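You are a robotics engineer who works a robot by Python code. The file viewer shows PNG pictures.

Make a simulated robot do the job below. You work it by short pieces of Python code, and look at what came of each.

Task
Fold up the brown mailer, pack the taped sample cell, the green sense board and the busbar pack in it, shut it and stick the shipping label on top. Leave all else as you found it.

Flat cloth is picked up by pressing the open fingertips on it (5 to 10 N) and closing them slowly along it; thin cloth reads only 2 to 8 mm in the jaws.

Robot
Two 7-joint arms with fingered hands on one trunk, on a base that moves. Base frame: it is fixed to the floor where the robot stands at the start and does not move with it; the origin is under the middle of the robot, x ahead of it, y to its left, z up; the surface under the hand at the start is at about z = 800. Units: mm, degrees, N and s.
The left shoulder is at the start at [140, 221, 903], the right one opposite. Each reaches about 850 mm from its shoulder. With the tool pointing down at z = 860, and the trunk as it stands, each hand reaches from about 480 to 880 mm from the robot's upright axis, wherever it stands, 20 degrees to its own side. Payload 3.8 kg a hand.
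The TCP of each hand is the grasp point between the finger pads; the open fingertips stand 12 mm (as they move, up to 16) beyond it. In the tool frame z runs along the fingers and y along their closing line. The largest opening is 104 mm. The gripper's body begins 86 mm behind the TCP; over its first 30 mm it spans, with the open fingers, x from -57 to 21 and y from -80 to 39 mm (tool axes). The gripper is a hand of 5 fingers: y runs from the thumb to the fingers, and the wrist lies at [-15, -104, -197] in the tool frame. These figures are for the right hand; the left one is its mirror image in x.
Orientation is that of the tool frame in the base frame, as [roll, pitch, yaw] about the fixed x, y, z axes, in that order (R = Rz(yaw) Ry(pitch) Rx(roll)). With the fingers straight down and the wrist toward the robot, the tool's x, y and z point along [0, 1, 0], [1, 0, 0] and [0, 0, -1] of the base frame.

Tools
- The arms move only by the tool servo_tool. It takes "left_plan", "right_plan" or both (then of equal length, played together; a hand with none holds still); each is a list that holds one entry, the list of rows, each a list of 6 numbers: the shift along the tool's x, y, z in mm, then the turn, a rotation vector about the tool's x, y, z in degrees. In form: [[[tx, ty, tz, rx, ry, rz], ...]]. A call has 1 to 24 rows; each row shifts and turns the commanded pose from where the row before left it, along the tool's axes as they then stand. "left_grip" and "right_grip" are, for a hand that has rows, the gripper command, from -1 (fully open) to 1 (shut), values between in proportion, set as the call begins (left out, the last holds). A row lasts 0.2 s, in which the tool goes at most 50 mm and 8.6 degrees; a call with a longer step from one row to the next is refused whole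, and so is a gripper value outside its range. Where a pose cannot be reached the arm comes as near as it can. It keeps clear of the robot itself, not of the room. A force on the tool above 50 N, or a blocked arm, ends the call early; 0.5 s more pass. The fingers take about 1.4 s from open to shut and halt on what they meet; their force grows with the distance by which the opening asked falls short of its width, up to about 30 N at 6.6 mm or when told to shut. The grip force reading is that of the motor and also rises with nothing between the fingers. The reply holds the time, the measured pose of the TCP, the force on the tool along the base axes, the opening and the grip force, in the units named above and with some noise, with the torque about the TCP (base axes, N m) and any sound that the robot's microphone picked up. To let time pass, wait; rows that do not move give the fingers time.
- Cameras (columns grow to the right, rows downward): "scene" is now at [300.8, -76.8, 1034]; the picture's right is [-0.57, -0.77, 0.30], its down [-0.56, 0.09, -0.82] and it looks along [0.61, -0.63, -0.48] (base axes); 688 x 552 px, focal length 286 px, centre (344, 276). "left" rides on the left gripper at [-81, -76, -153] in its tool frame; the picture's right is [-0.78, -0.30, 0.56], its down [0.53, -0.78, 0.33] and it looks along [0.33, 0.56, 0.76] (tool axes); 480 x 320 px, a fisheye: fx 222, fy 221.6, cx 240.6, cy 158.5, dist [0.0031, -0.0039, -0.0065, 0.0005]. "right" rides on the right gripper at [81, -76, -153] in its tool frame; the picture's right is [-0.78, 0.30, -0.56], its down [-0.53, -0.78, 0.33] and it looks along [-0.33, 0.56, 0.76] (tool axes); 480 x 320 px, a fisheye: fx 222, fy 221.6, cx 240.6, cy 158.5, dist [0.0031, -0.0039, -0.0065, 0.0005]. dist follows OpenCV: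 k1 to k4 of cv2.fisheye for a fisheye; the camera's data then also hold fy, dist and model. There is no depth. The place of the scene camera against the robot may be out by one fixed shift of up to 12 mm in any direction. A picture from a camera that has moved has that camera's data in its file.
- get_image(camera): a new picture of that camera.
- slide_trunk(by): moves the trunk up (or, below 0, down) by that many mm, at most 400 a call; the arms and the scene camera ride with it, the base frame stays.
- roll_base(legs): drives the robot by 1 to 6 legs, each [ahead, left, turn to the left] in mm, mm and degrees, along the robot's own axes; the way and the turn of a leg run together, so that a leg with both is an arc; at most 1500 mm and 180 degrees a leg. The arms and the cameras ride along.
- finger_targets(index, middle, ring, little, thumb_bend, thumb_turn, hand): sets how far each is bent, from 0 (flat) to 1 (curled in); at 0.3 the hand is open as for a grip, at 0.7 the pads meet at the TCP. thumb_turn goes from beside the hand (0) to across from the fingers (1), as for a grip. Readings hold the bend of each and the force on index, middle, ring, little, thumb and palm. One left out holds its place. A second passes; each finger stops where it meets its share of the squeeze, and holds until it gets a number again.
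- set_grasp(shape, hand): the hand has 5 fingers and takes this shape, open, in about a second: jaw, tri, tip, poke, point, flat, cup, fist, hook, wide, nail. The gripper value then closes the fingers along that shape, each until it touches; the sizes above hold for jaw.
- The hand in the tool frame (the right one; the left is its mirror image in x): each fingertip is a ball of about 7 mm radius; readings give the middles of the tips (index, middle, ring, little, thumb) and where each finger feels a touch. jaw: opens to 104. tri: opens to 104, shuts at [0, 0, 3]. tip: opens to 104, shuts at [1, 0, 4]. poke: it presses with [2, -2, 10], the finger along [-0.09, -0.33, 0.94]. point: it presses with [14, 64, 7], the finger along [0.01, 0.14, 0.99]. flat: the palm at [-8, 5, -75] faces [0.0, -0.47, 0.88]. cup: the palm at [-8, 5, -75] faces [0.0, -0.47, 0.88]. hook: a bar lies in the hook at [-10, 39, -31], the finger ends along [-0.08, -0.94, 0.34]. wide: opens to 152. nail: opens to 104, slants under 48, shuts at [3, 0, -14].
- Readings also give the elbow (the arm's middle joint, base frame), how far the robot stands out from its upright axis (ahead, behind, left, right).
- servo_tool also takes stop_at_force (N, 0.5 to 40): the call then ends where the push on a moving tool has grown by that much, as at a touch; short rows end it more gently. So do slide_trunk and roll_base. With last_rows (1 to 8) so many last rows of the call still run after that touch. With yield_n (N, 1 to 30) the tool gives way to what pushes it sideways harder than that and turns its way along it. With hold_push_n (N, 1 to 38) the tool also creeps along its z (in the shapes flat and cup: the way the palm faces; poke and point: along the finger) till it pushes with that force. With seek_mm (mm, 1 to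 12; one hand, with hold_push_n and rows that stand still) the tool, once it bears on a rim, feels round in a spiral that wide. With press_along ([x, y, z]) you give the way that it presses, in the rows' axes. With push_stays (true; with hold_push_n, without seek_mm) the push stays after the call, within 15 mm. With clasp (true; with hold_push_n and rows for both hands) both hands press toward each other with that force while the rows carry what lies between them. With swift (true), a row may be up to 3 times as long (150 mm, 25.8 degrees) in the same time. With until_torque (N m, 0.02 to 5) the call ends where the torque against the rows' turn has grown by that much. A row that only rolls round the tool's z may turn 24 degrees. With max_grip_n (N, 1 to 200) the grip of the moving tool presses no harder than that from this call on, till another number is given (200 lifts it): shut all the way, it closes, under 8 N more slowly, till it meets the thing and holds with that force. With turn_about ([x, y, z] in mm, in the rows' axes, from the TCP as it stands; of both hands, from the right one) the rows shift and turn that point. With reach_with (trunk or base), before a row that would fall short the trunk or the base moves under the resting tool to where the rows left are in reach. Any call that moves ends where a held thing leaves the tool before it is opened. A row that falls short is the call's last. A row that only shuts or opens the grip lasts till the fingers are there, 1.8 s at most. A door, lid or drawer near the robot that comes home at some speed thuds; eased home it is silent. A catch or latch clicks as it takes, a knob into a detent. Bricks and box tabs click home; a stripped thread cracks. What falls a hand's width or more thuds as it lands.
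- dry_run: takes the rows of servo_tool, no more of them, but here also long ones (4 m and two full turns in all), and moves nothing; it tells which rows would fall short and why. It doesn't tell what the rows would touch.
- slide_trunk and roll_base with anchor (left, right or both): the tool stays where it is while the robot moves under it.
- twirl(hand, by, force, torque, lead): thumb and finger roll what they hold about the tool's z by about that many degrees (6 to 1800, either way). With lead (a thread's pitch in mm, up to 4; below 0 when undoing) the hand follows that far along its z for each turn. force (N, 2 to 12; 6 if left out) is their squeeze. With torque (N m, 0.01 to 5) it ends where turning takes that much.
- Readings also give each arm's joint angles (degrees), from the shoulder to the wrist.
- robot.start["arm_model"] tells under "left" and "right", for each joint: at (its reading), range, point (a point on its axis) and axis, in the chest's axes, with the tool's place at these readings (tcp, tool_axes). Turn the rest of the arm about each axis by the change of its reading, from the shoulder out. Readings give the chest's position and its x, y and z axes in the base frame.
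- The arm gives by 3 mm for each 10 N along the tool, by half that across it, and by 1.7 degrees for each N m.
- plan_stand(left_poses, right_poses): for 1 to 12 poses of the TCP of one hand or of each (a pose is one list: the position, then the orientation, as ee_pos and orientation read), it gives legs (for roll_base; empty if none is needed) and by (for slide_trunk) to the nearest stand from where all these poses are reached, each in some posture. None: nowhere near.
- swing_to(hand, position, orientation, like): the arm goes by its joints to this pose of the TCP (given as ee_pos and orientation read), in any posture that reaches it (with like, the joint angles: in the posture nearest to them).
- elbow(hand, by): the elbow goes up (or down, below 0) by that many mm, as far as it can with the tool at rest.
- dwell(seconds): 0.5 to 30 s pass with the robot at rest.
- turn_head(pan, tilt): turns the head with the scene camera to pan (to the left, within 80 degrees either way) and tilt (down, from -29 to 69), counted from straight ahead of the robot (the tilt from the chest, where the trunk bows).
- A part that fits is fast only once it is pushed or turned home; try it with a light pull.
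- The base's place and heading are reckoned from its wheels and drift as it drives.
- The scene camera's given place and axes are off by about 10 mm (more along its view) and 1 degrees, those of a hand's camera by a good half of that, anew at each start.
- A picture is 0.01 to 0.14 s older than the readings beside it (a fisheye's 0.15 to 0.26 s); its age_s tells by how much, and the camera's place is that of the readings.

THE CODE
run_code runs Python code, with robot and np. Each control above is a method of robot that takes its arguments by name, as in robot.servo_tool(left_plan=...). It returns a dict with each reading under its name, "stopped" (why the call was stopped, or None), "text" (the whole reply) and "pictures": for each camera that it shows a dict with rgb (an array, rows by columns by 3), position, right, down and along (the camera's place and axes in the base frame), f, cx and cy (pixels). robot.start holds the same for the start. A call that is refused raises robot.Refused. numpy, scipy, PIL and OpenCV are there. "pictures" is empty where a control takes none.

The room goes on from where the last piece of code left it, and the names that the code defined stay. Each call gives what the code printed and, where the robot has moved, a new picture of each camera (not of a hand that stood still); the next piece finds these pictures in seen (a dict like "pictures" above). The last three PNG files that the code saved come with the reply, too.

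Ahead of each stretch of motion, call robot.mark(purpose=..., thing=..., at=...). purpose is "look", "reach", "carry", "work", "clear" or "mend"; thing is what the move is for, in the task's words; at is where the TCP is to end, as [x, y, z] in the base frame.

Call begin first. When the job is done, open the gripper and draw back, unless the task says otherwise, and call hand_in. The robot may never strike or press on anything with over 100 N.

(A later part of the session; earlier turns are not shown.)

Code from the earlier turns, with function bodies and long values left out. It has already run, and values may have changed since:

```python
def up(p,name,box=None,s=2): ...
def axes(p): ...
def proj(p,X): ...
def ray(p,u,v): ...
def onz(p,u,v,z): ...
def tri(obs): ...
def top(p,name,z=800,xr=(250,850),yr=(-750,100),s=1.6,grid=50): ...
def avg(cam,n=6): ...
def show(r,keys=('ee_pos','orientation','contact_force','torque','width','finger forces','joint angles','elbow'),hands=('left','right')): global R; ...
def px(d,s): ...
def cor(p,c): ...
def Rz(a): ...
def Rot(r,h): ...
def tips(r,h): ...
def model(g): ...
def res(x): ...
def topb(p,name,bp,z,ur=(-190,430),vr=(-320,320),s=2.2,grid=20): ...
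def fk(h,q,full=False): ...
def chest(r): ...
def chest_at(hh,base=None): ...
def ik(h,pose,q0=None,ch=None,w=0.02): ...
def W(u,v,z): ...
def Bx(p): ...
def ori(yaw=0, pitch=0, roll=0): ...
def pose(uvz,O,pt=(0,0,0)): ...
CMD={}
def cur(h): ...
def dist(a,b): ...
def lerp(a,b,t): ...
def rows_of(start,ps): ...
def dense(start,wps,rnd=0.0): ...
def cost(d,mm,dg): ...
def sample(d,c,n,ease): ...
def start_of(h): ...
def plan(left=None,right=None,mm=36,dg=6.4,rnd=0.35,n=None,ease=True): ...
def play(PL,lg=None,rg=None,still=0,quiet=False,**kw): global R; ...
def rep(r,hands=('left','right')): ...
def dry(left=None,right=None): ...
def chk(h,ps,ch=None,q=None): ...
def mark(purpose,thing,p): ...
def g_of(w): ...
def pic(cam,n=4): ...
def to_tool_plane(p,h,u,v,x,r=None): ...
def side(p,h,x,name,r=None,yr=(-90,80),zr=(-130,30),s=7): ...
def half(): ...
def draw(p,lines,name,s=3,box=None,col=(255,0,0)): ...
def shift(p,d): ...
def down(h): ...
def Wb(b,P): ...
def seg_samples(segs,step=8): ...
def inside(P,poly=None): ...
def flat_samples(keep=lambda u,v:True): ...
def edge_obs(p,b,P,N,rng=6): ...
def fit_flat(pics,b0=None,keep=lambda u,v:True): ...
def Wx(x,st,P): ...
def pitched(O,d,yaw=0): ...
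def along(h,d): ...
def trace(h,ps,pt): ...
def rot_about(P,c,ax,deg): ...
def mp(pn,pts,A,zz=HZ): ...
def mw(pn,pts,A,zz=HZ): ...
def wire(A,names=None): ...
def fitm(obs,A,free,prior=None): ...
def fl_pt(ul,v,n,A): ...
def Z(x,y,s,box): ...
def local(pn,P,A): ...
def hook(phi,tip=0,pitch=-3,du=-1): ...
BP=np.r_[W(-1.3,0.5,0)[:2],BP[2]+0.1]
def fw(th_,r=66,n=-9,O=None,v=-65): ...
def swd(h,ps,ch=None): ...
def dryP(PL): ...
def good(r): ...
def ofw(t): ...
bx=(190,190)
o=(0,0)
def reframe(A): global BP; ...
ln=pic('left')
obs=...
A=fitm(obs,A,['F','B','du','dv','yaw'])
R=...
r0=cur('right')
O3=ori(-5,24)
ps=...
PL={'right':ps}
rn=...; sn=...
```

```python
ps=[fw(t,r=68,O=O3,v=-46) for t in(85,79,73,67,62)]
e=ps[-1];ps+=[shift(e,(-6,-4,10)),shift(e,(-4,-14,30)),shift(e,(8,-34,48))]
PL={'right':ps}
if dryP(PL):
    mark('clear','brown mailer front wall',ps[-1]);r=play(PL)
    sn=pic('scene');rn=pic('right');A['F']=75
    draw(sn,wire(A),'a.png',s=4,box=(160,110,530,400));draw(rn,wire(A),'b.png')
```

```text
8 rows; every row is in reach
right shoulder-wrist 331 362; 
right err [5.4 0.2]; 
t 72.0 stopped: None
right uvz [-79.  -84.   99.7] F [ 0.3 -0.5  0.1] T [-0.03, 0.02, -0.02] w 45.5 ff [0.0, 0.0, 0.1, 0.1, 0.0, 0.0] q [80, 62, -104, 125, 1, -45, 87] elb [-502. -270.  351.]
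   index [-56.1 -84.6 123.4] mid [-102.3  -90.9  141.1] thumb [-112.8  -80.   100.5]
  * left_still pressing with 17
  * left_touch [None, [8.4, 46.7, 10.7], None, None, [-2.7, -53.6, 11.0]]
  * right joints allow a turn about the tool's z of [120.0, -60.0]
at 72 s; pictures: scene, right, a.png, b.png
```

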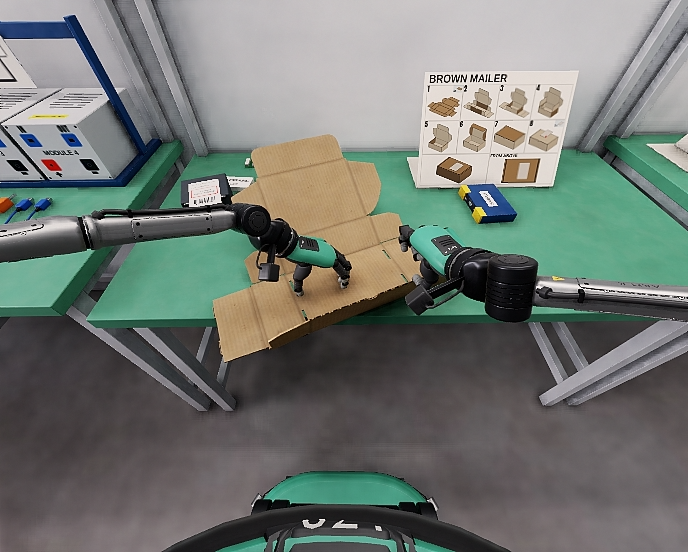

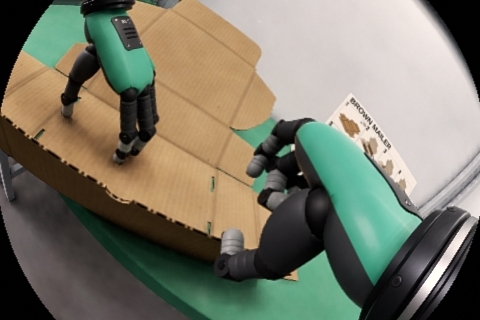

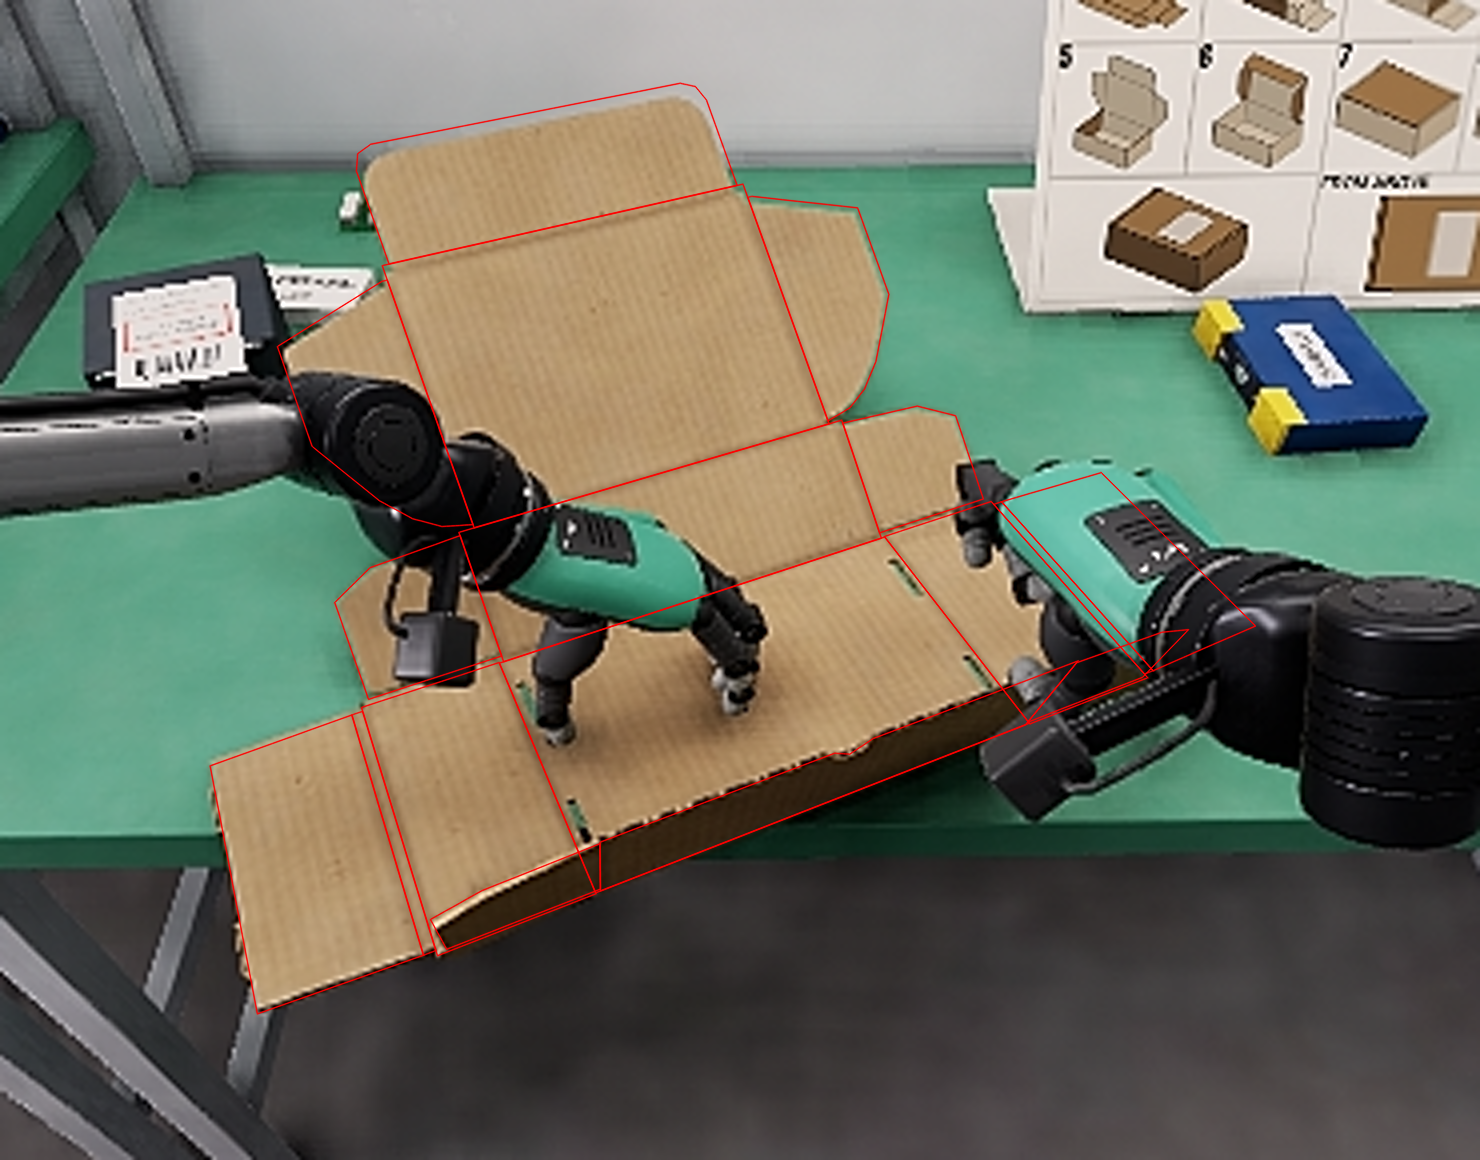

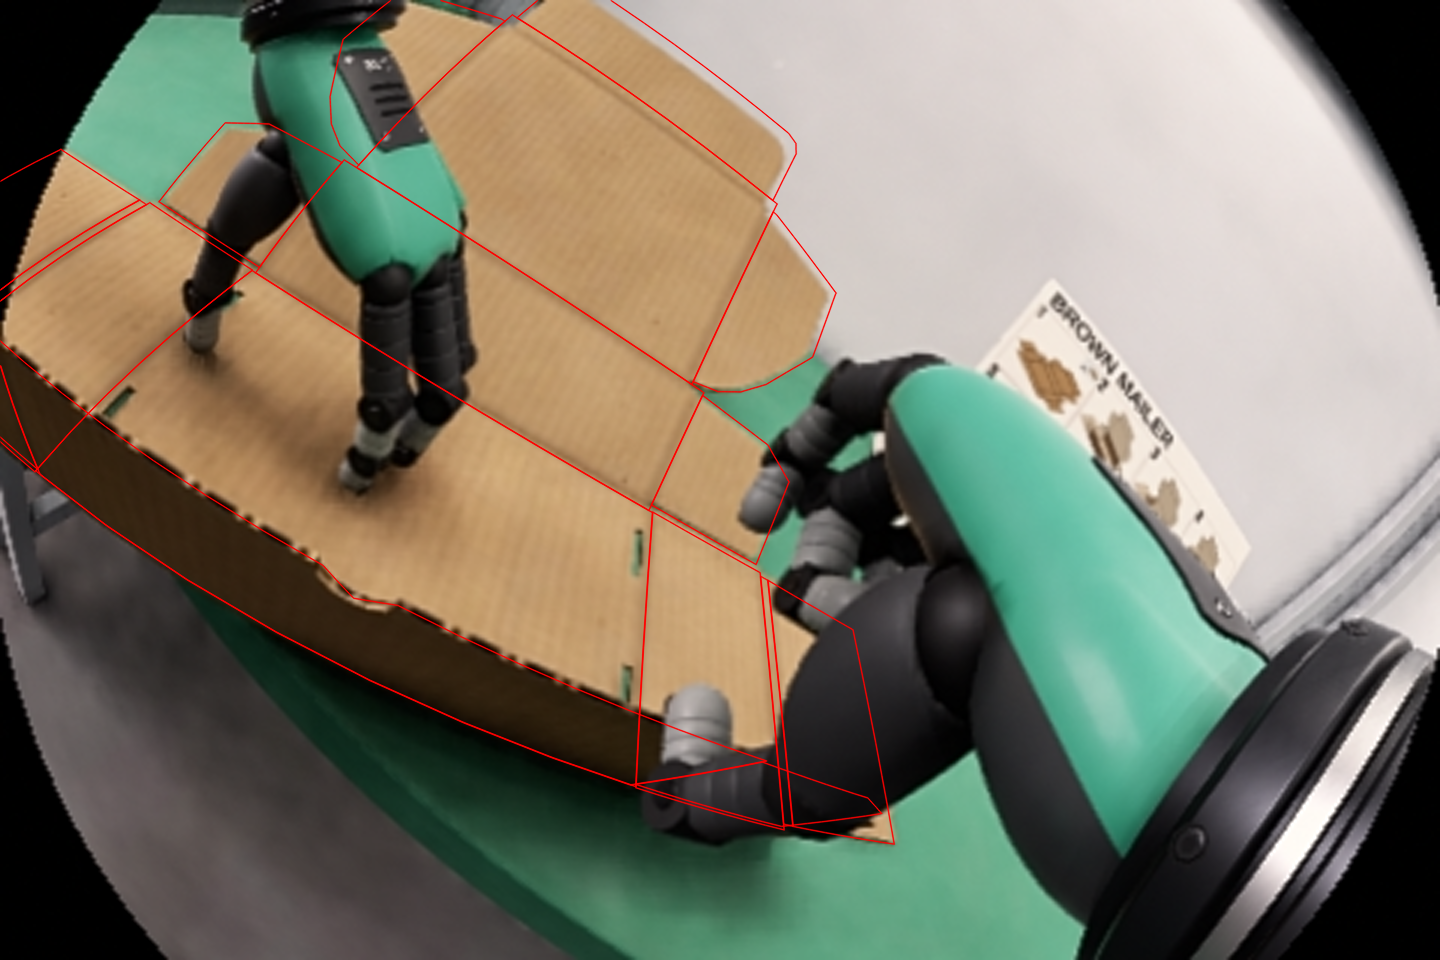

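```python
IXL=(-1.1,30.0,-14.3);THL=(-1.2,-30.9,-13.6)
A.update(F=75,B=38,lid=-4)
OR_=ori(20,0.5)
pr=[pose((-40,-200,105),ori(15,8)),pose((-10,-250,45),OR_),pose((-10,-250,15.5),OR_)]
PL=plan(None,pr,mm=30,dg=5);trace('right',PL['right'],(0.6,-59.5,2.1))
if dryP(PL):
    mark('reach','brown mailer',pr[-1]);r=play(PL,rg=-1)
    if good(r):
        mark('work','brown mailer',pr[-1]);r=play({'right':[start_of('right')]*4},hold_push_n=24,push_stays=True)
def flL(ul,v,n,A): return mp('flL',[(ul,v,n)],A)[0]
l0=cur('left')
pl=[shift(l0,(0,0,60)),pose((120,150,150),ori(-35,0),IXL),pose(flL(300,222,5,A),ori(-3,0),IXL)]
PL=plan(pl,None,mm=34);trace('left',PL['left'],IXL);dryP(PL)
```

```text
right [[-129.0, -97.0, 81.0], [-124.0, -119.0, 83.0], [-117.0, -145.0, 86.0], [-108.0, -176.0, 90.0], [-97.0, -210.0, 88.0], [-84.0, -239.0, 72.0], [-73.0, -258.0, 53.0], [-66.0, -270.0, 34.0], [-66.0, -270.0, 13.0]]
9 rows; every row is in reach
right shoulder-wrist 351 569; 
right err [5.2 0.1]; 
t 74.8 stopped: None
right uvz [  -9.3 -252.6   11.1] F [0.1 0.7 1.4] T [0.01, 0.07, 0.01] w 101.6 ff [0.3, 0.1, 0.0, 0.0, 1.1, 0.1] q [85, 39, -110, 57, 129, -33, -49] elb [-390. -233.  350.]
   index [  42.6 -233.9    8.7] mid [ -10.2 -262.5   58.1] thumb [ -65.1 -272.8    8.9]
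  * left_still pressing with 17
  * left_touch [None, [8.5, 46.2, 11.8], None, None, [-2.9, -52.9, 11.6]]
  * right_touch [None, None, None, None, [-0.2, -59.5, 9.3]]
  * right joints allow a turn about the tool's z of [10.0, -30.0]
right err [7.3 0.5]; 
t 76.2 stopped: None
right uvz [  -6.3 -251.8    9.4] F [-2.8  1.3 23.3] T [-0.17, 0.28, -0.05] w 100.9 ff [8.4, 0.0, 0.1, 0.0, 14.1, 0.0] q [84, 38, -109, 56, 129, -33, -50] elb [-387. -232.  343.]
   index [  48.6 -232.6    7.6] mid [  -7.4 -261.6   56.4] thumb [ -63.9 -272.1    8. ]
  * left_mean force [2.84, -3.41, 16.17]
  * left_still pressing with 17
  * left_touch [None, [7.8, 48.1, 11.9], None, None, [-1.7, -53.2, 11.2]]
  * right_mean force [-1.4, 0.18, 16.21]
  * right_still pressing with 24
  * right_touch [[-0.5, 57.8, 6.2], None, None, None, [1.0, -60.2, 6.5]]
  * right joints allow a turn about the tool's z of [10.0, -20.0]
left [[-3.0, 36.0, 51.0], [-1.0, 37.0, 75.0], [9.0, 45.0, 89.0], [20.0, 54.0, 98.0], [32.0, 64.0, 105.0], [46.0, 76.0, 112.0], [61.0, 89.0, 119.0], [76.0, 103.0, 127.0], [91.0, 118.0, 134.0], [109.0, 134.0, 140.0], [128.0, 149.0, 144.0], [150.0, 164.0, 145.0], [175.0, 178.0, 143.0], [199.0, 190.0, 139.0], [220.0, 202.0, 136.0], [239.0, 212.0, 134.0], [257.0, 222.0, 131.0]]
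17 rows; every row is in reach
left shoulder-wrist 423 514;
at 76 s; pictures: scene, right
```

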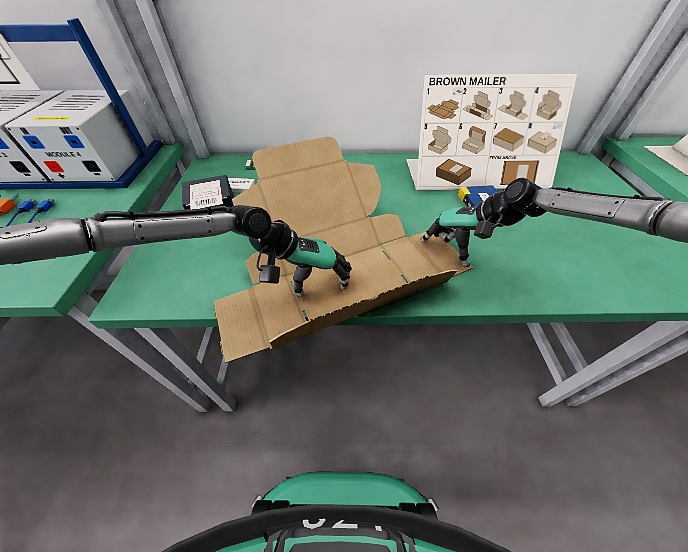

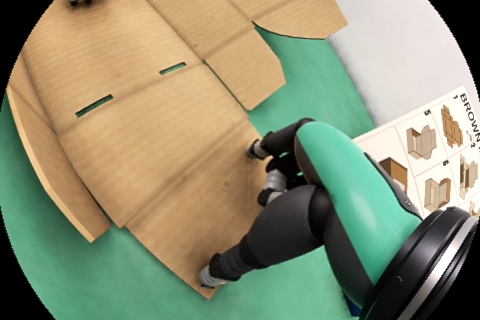

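```python
def start_of(h): return cur(h)
l0=cur('left')
mark('reach','brown mailer lid',pl[-1])
r=play({'left':[shift(l0,(0,0,14)),shift(l0,(2,2,40))]},quiet=True)
r=robot.set_grasp(shape='nail',hand='left');R=r
pl=[pose((110,140,150),ori(-35,0),IXL),pose(flL(300,222,3,A),ori(-3,0),IXL)]
PL=plan(pl,None,mm=36,dg=7)
if dryP(PL):
    r=play(PL,lg=g_of(46));print(r['left_fingertips'])
    sn=pic('scene');ln=pic('left')
    draw(sn,wire(A),'a.png',s=4,box=(160,110,530,400));draw(ln,wire(A),'b.png')
```

```text
14 rows; every row is in reach
left shoulder-wrist 419 514; 
Traceback (most recent call last):
  File "code44", line 10, in <module>
    r=play(PL,lg=g_of(46));print(r['left_fingertips'])
  File "code8", line 79, in play
    r=robot.servo_tool(**a);R=r;LOG.append(r)
Refused: row 7 steps farther than a row can; nothing moved
at 79 s; pictures: scene, right, left
```

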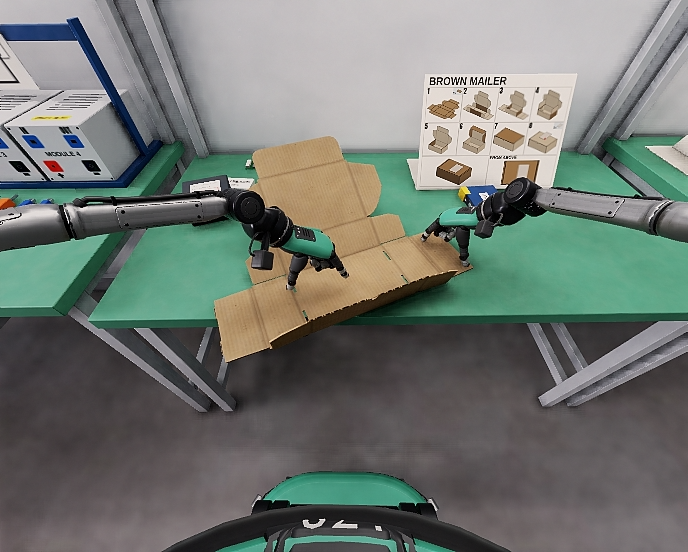

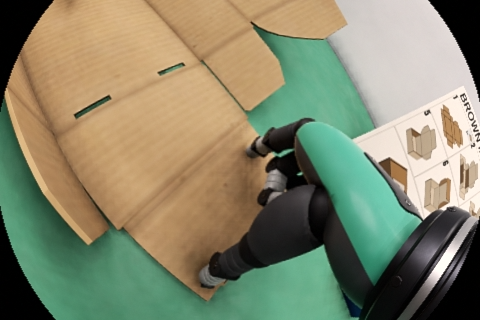

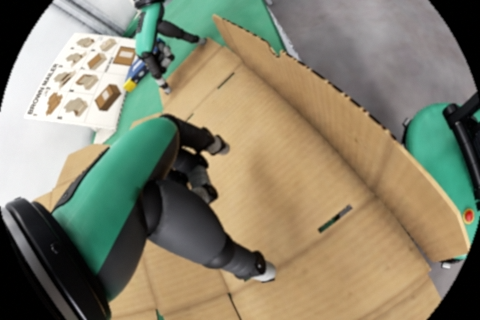

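```python
PL=plan(pl,None,mm=36,dg=6.4)
if dryP(PL):
    r=play(PL,lg=g_of(46));print(r['left_fingertips'])
    sn=pic('scene');ln=pic('left')
    draw(sn,wire(A),'a.png',s=4,box=(160,110,530,400));draw(ln,wire(A),'b.png')
```

```text
16 rows; every row is in reach
left shoulder-wrist 419 514; 
left err [0.8 0.4]; 
t 84.9 stopped: None
left uvz [229. 224. 115.] F [-0.1  0.1  0.3] T [0.03, 0.0, -0.01] w 45.9 ff [0.0, 0.0, 0.1, 0.0, 0.1, 0.0] q [96, 46, -107, 80, 58, -58, 70] elb [-66. 496. 398.]
   index [258.3 220.9 129.1] mid [226.2 232.9 162. ] thumb [198.6 224.4 130.1]
  * right_still pressing with 24
  * right_touch [[2.3, 61.4, 7.8], None, None, None, [-0.1, -60.9, 6.1]]
  * left joints allow a turn about the tool's z of [90.0, -70.0]
[[-1.6, 29.4, -14.3], [8.9, -3.5, -47.0], [25.8, -6.9, -55.6], [36.8, -7.8, -62.4], [-1.1, -30.4, -14.9]]
at 86 s; pictures: scene, left, a.png, b.png
```

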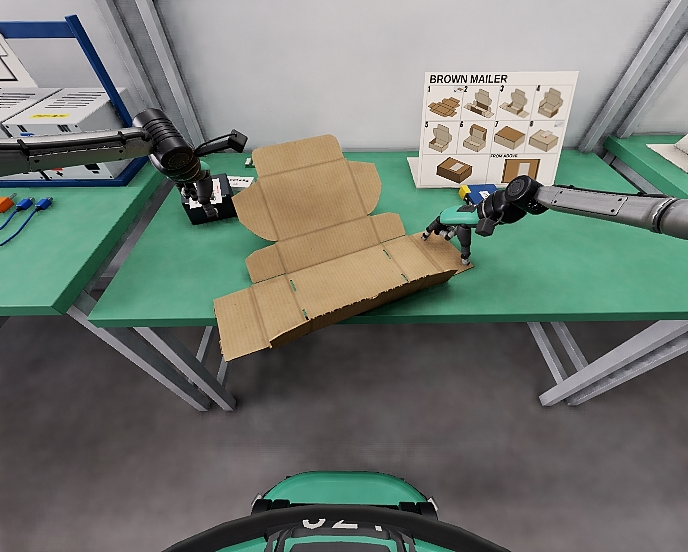

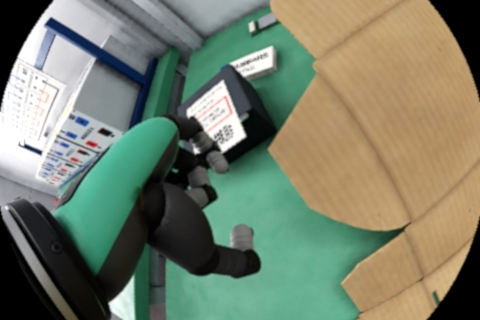

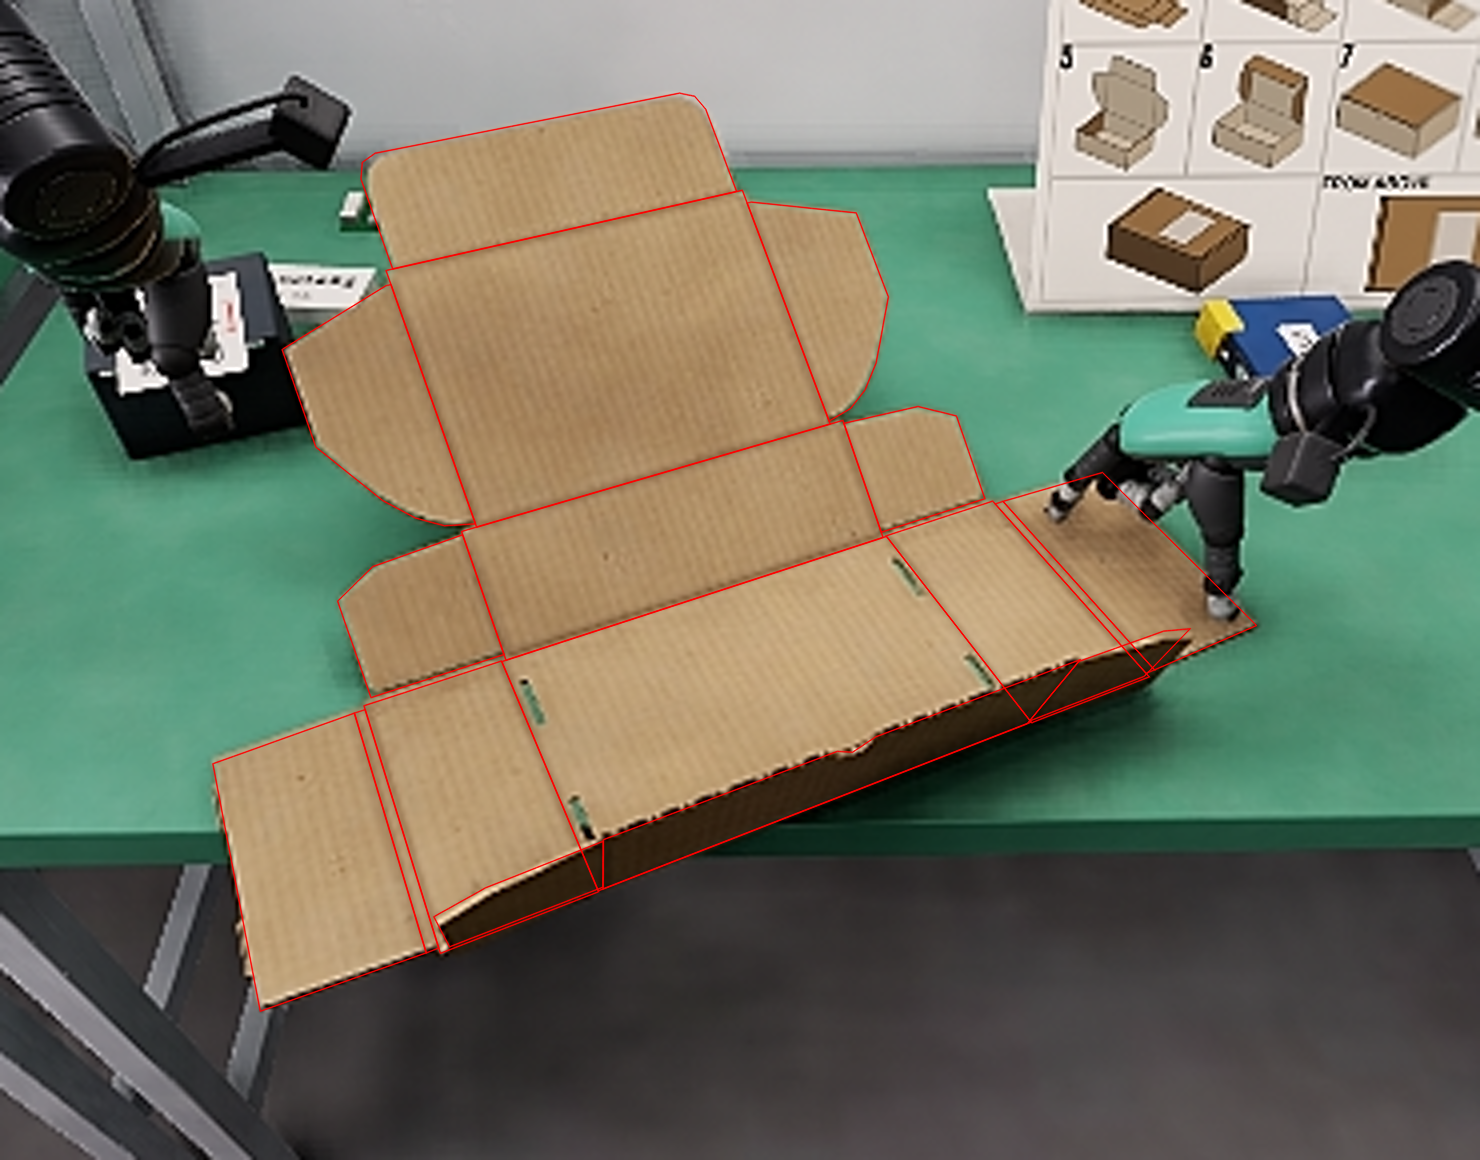

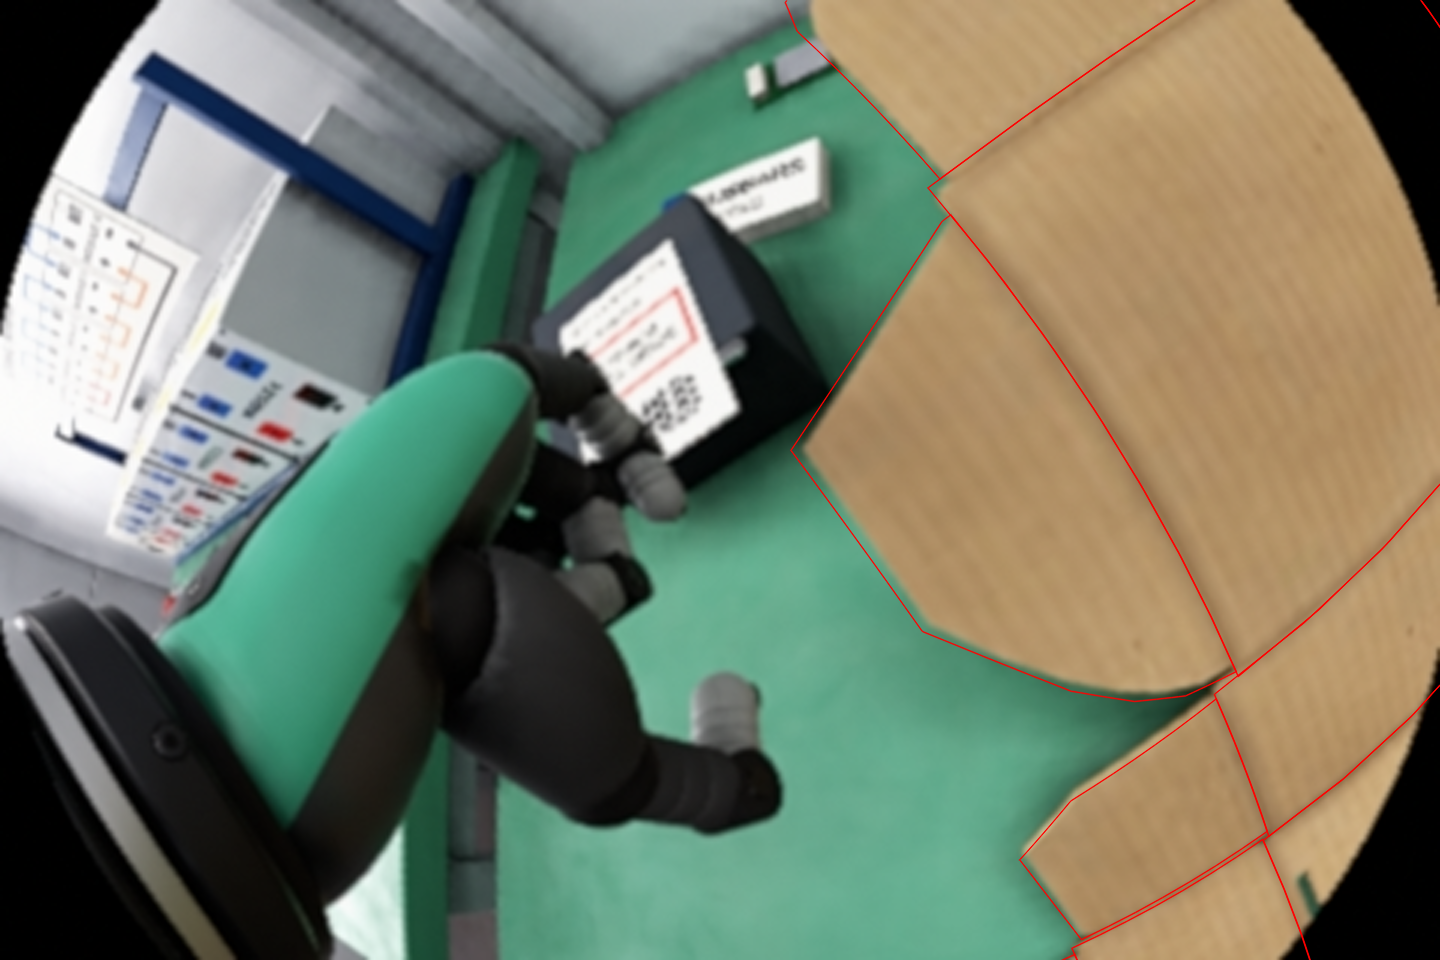

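```python
OH=ori(0,-2)
wp=[pose(flL(312,196,-5,A),ori(-2,-1),IXL),pose(flL(311,165,-10,A),OH,IXL),pose(flL(295,147,-10,A),OH,IXL)]
PL=plan(wp,None,mm=20);n1=len(PL['left'])
def hookL(phi,pitch=-2,ul=294.0,v=147,lid=0): return pose(flL(ul,v,-7.5,dict(B=phi,lid=lid)),ori(0,pitch),IXL)
PL['left']+=[hookL(p_) for p_ in(38,43,50,58,67,76,85,94,102,109,114,116)]
trace('left',PL['left'],IXL)
if dryP(PL):
    mark('work','brown mailer back wall',PL['left'][-1]);r=play(PL,still=2)
    sn=pic('scene');ln=pic('left');A.update(B=108,lid=11,flL=8)
    draw(sn,wire(A),'a.png',s=4,box=(160,110,530,400));draw(ln,wire(A),'b.png')
```

```text
left [[265.0, 210.0, 129.0], [272.0, 194.0, 129.0], [274.0, 173.0, 126.0], [269.0, 157.0, 121.0], [261.0, 147.0, 116.0], [254.0, 147.0, 125.0], [243.0, 147.0, 140.0], [225.0, 147.0, 158.0], [201.0, 147.0, 177.0], [172.0, 147.0, 193.0], [141.0, 147.0, 205.0], [109.0, 147.0, 212.0], [75.0, 147.0, 214.0], [46.0, 147.0, 211.0], [20.0, 147.0, 205.0], [3.0, 147.0, 199.0], [-4.0, 147.0, 196.0]]
17 rows; every row is in reach
left shoulder-wrist 335 556; 
left err [1.9 0.2]; 
t 91.7 stopped: None
left uvz [-33.6 146.6 183.5] F [0.9 0.9 0.2] T [-0.01, -0.01, 0.03] w 45.5 ff [0.9, 0.0, 0.1, 0.0, 0.0, 0.0] q [105, 43, -103, 126, 59, -92, 109] elb [-66. 476. 435.]
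   index [ -3.8 145.  196.8] mid [-35.6 155.5 230.6] thumb [-63.5 145.4 199.4]
  * left_mean force [0.91, 0.04, -0.08]
  * left_touch [[1.0, 25.8, -7.9], None, None, None, None]
  * right_mean force [-2.29, 0.16, 23.78]
  * right_still pressing with 24
  * right_touch [[1.6, 59.3, 8.0], None, None, None, [-0.4, -59.9, 6.3]]
  * left joints allow a turn about the tool's z of [260.0, -80.0]
at 92 s; pictures: scene, left, a.png, b.png
```

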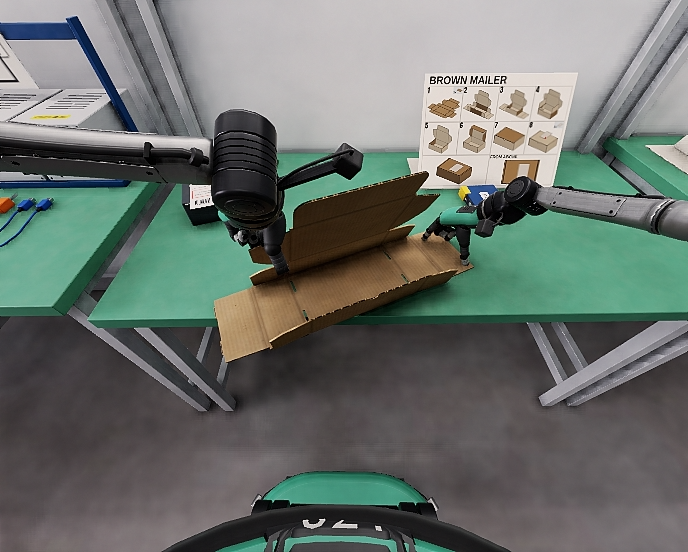

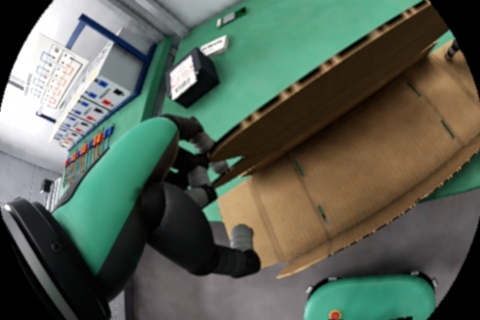

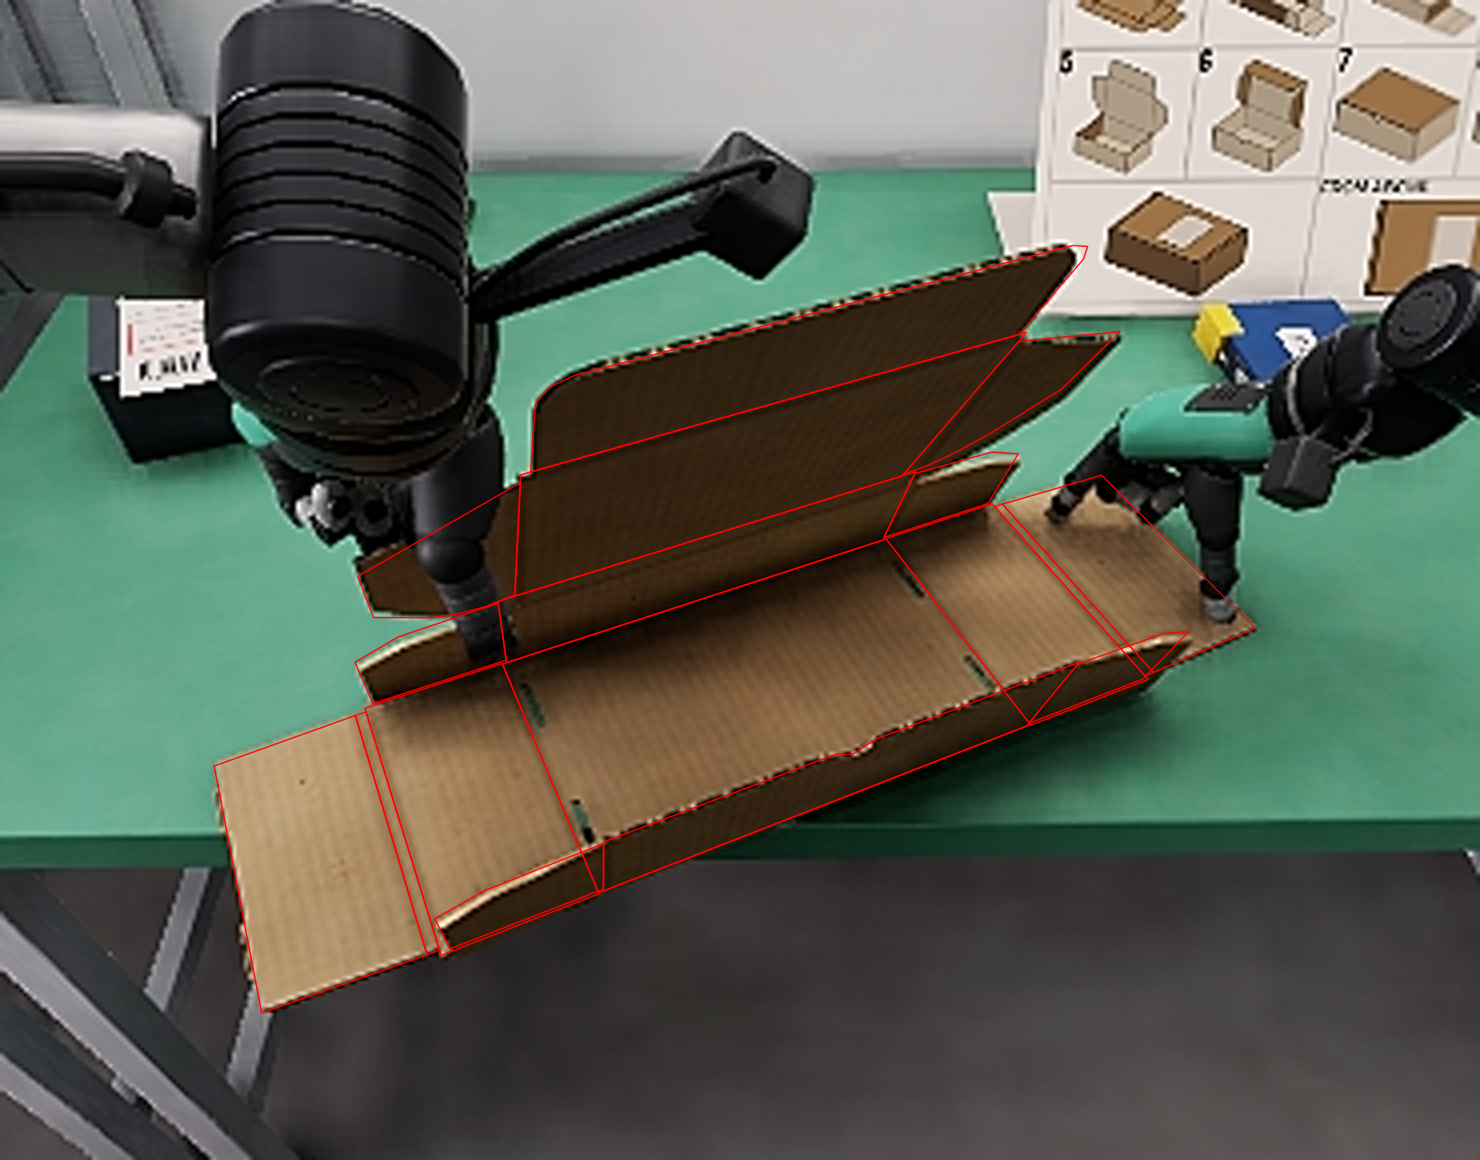

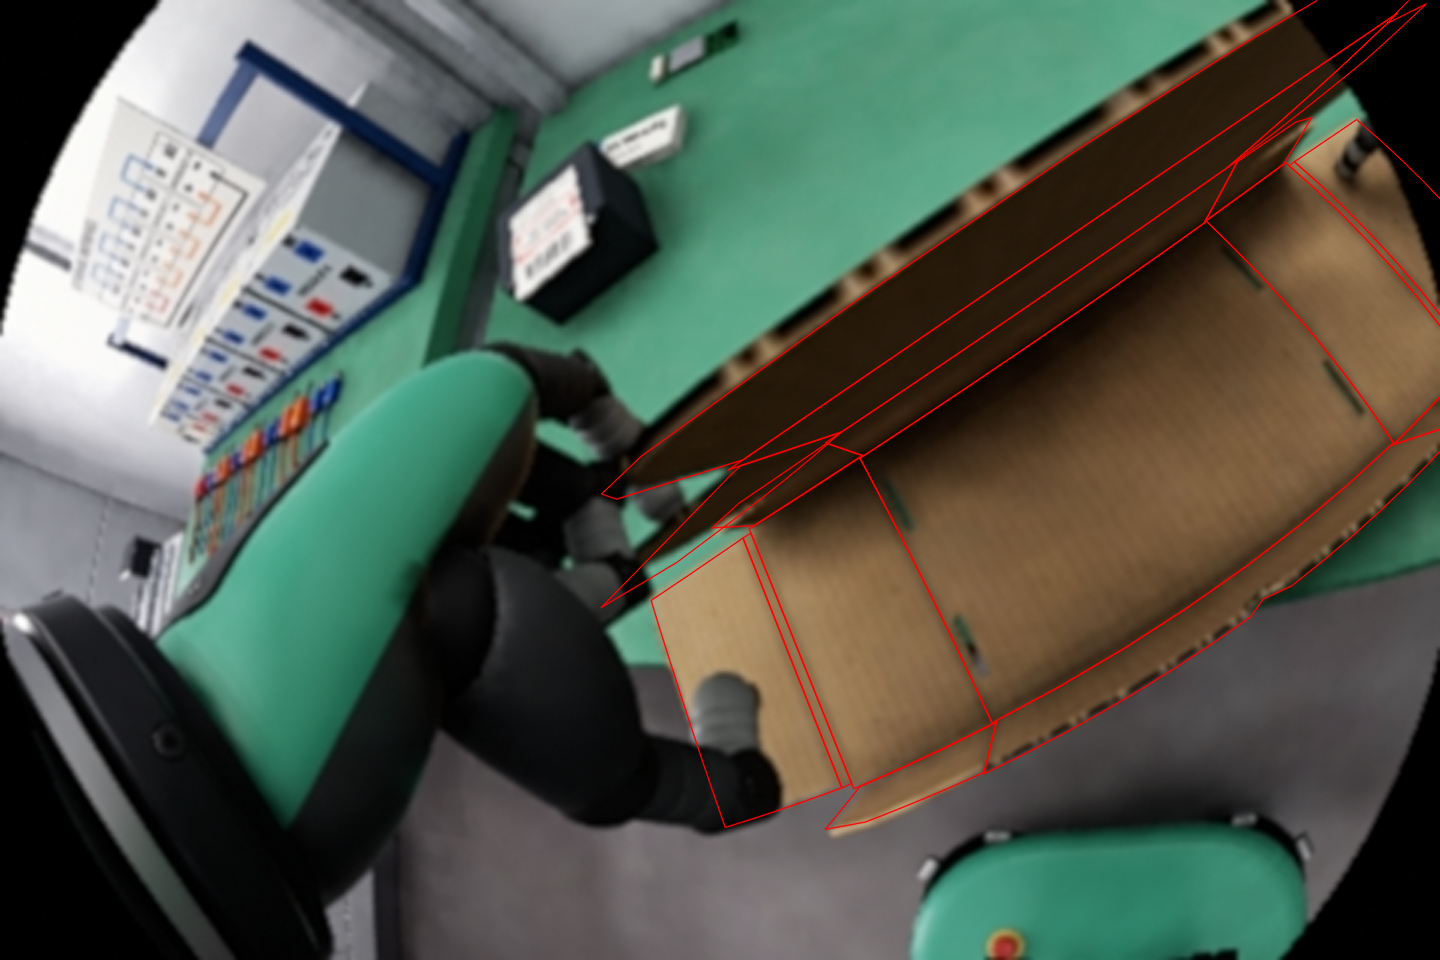

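```python
ps=[hookL(p_,pitch=-2-8*(p_-116)/40,ul=293) for p_ in(120,127,135,143,150,154,156)]
PL={'left':ps}
if dryP(PL):
    mark('work','brown mailer back wall',ps[-1]);r=play(PL,still=2)
    sn=pic('scene');ln=pic('left');A.update(B=149,lid=11,flL=8)
    draw(sn,wire(A),'a.png',s=4,box=(160,160,530,450));draw(ln,wire(A),'b.png');rn=pic('right');draw(rn,wire(A),'c.png')
```

```text
7 rows; every row is in reach
left shoulder-wrist 307 330; 
left err [2.8 0.3]; 
t 96.3 stopped: None
left uvz [-141.5  150.5   85.4] F [ 1.7 -0.1  1.3] T [0.01, -0.05, 0.01] w 45.1 ff [2.1, 0.1, 0.0, 0.0, 0.1, 0.0] q [94, 35, -110, 132, 53, -92, 126] elb [-59. 440. 388.]
   index [-110.1  148.8   94.5] mid [-137.   159.3  132.3] thumb [-168.9  149.4  105.2]
  * left_mean force [1.51, 0.44, 1.72]
  * left_touch [[-5.1, 27.1, -6.2], None, None, None, None]
  * right_mean force [0.81, 1.85, 23.08]
  * right_still pressing with 24
  * right_touch [[2.0, 58.3, 8.7], None, None, None, [-1.4, -62.8, 4.1]]
  * left joints allow a turn about the tool's z of [80.0, -60.0]
at 99 s; pictures: scene, left, a.png, b.png, c.png
```

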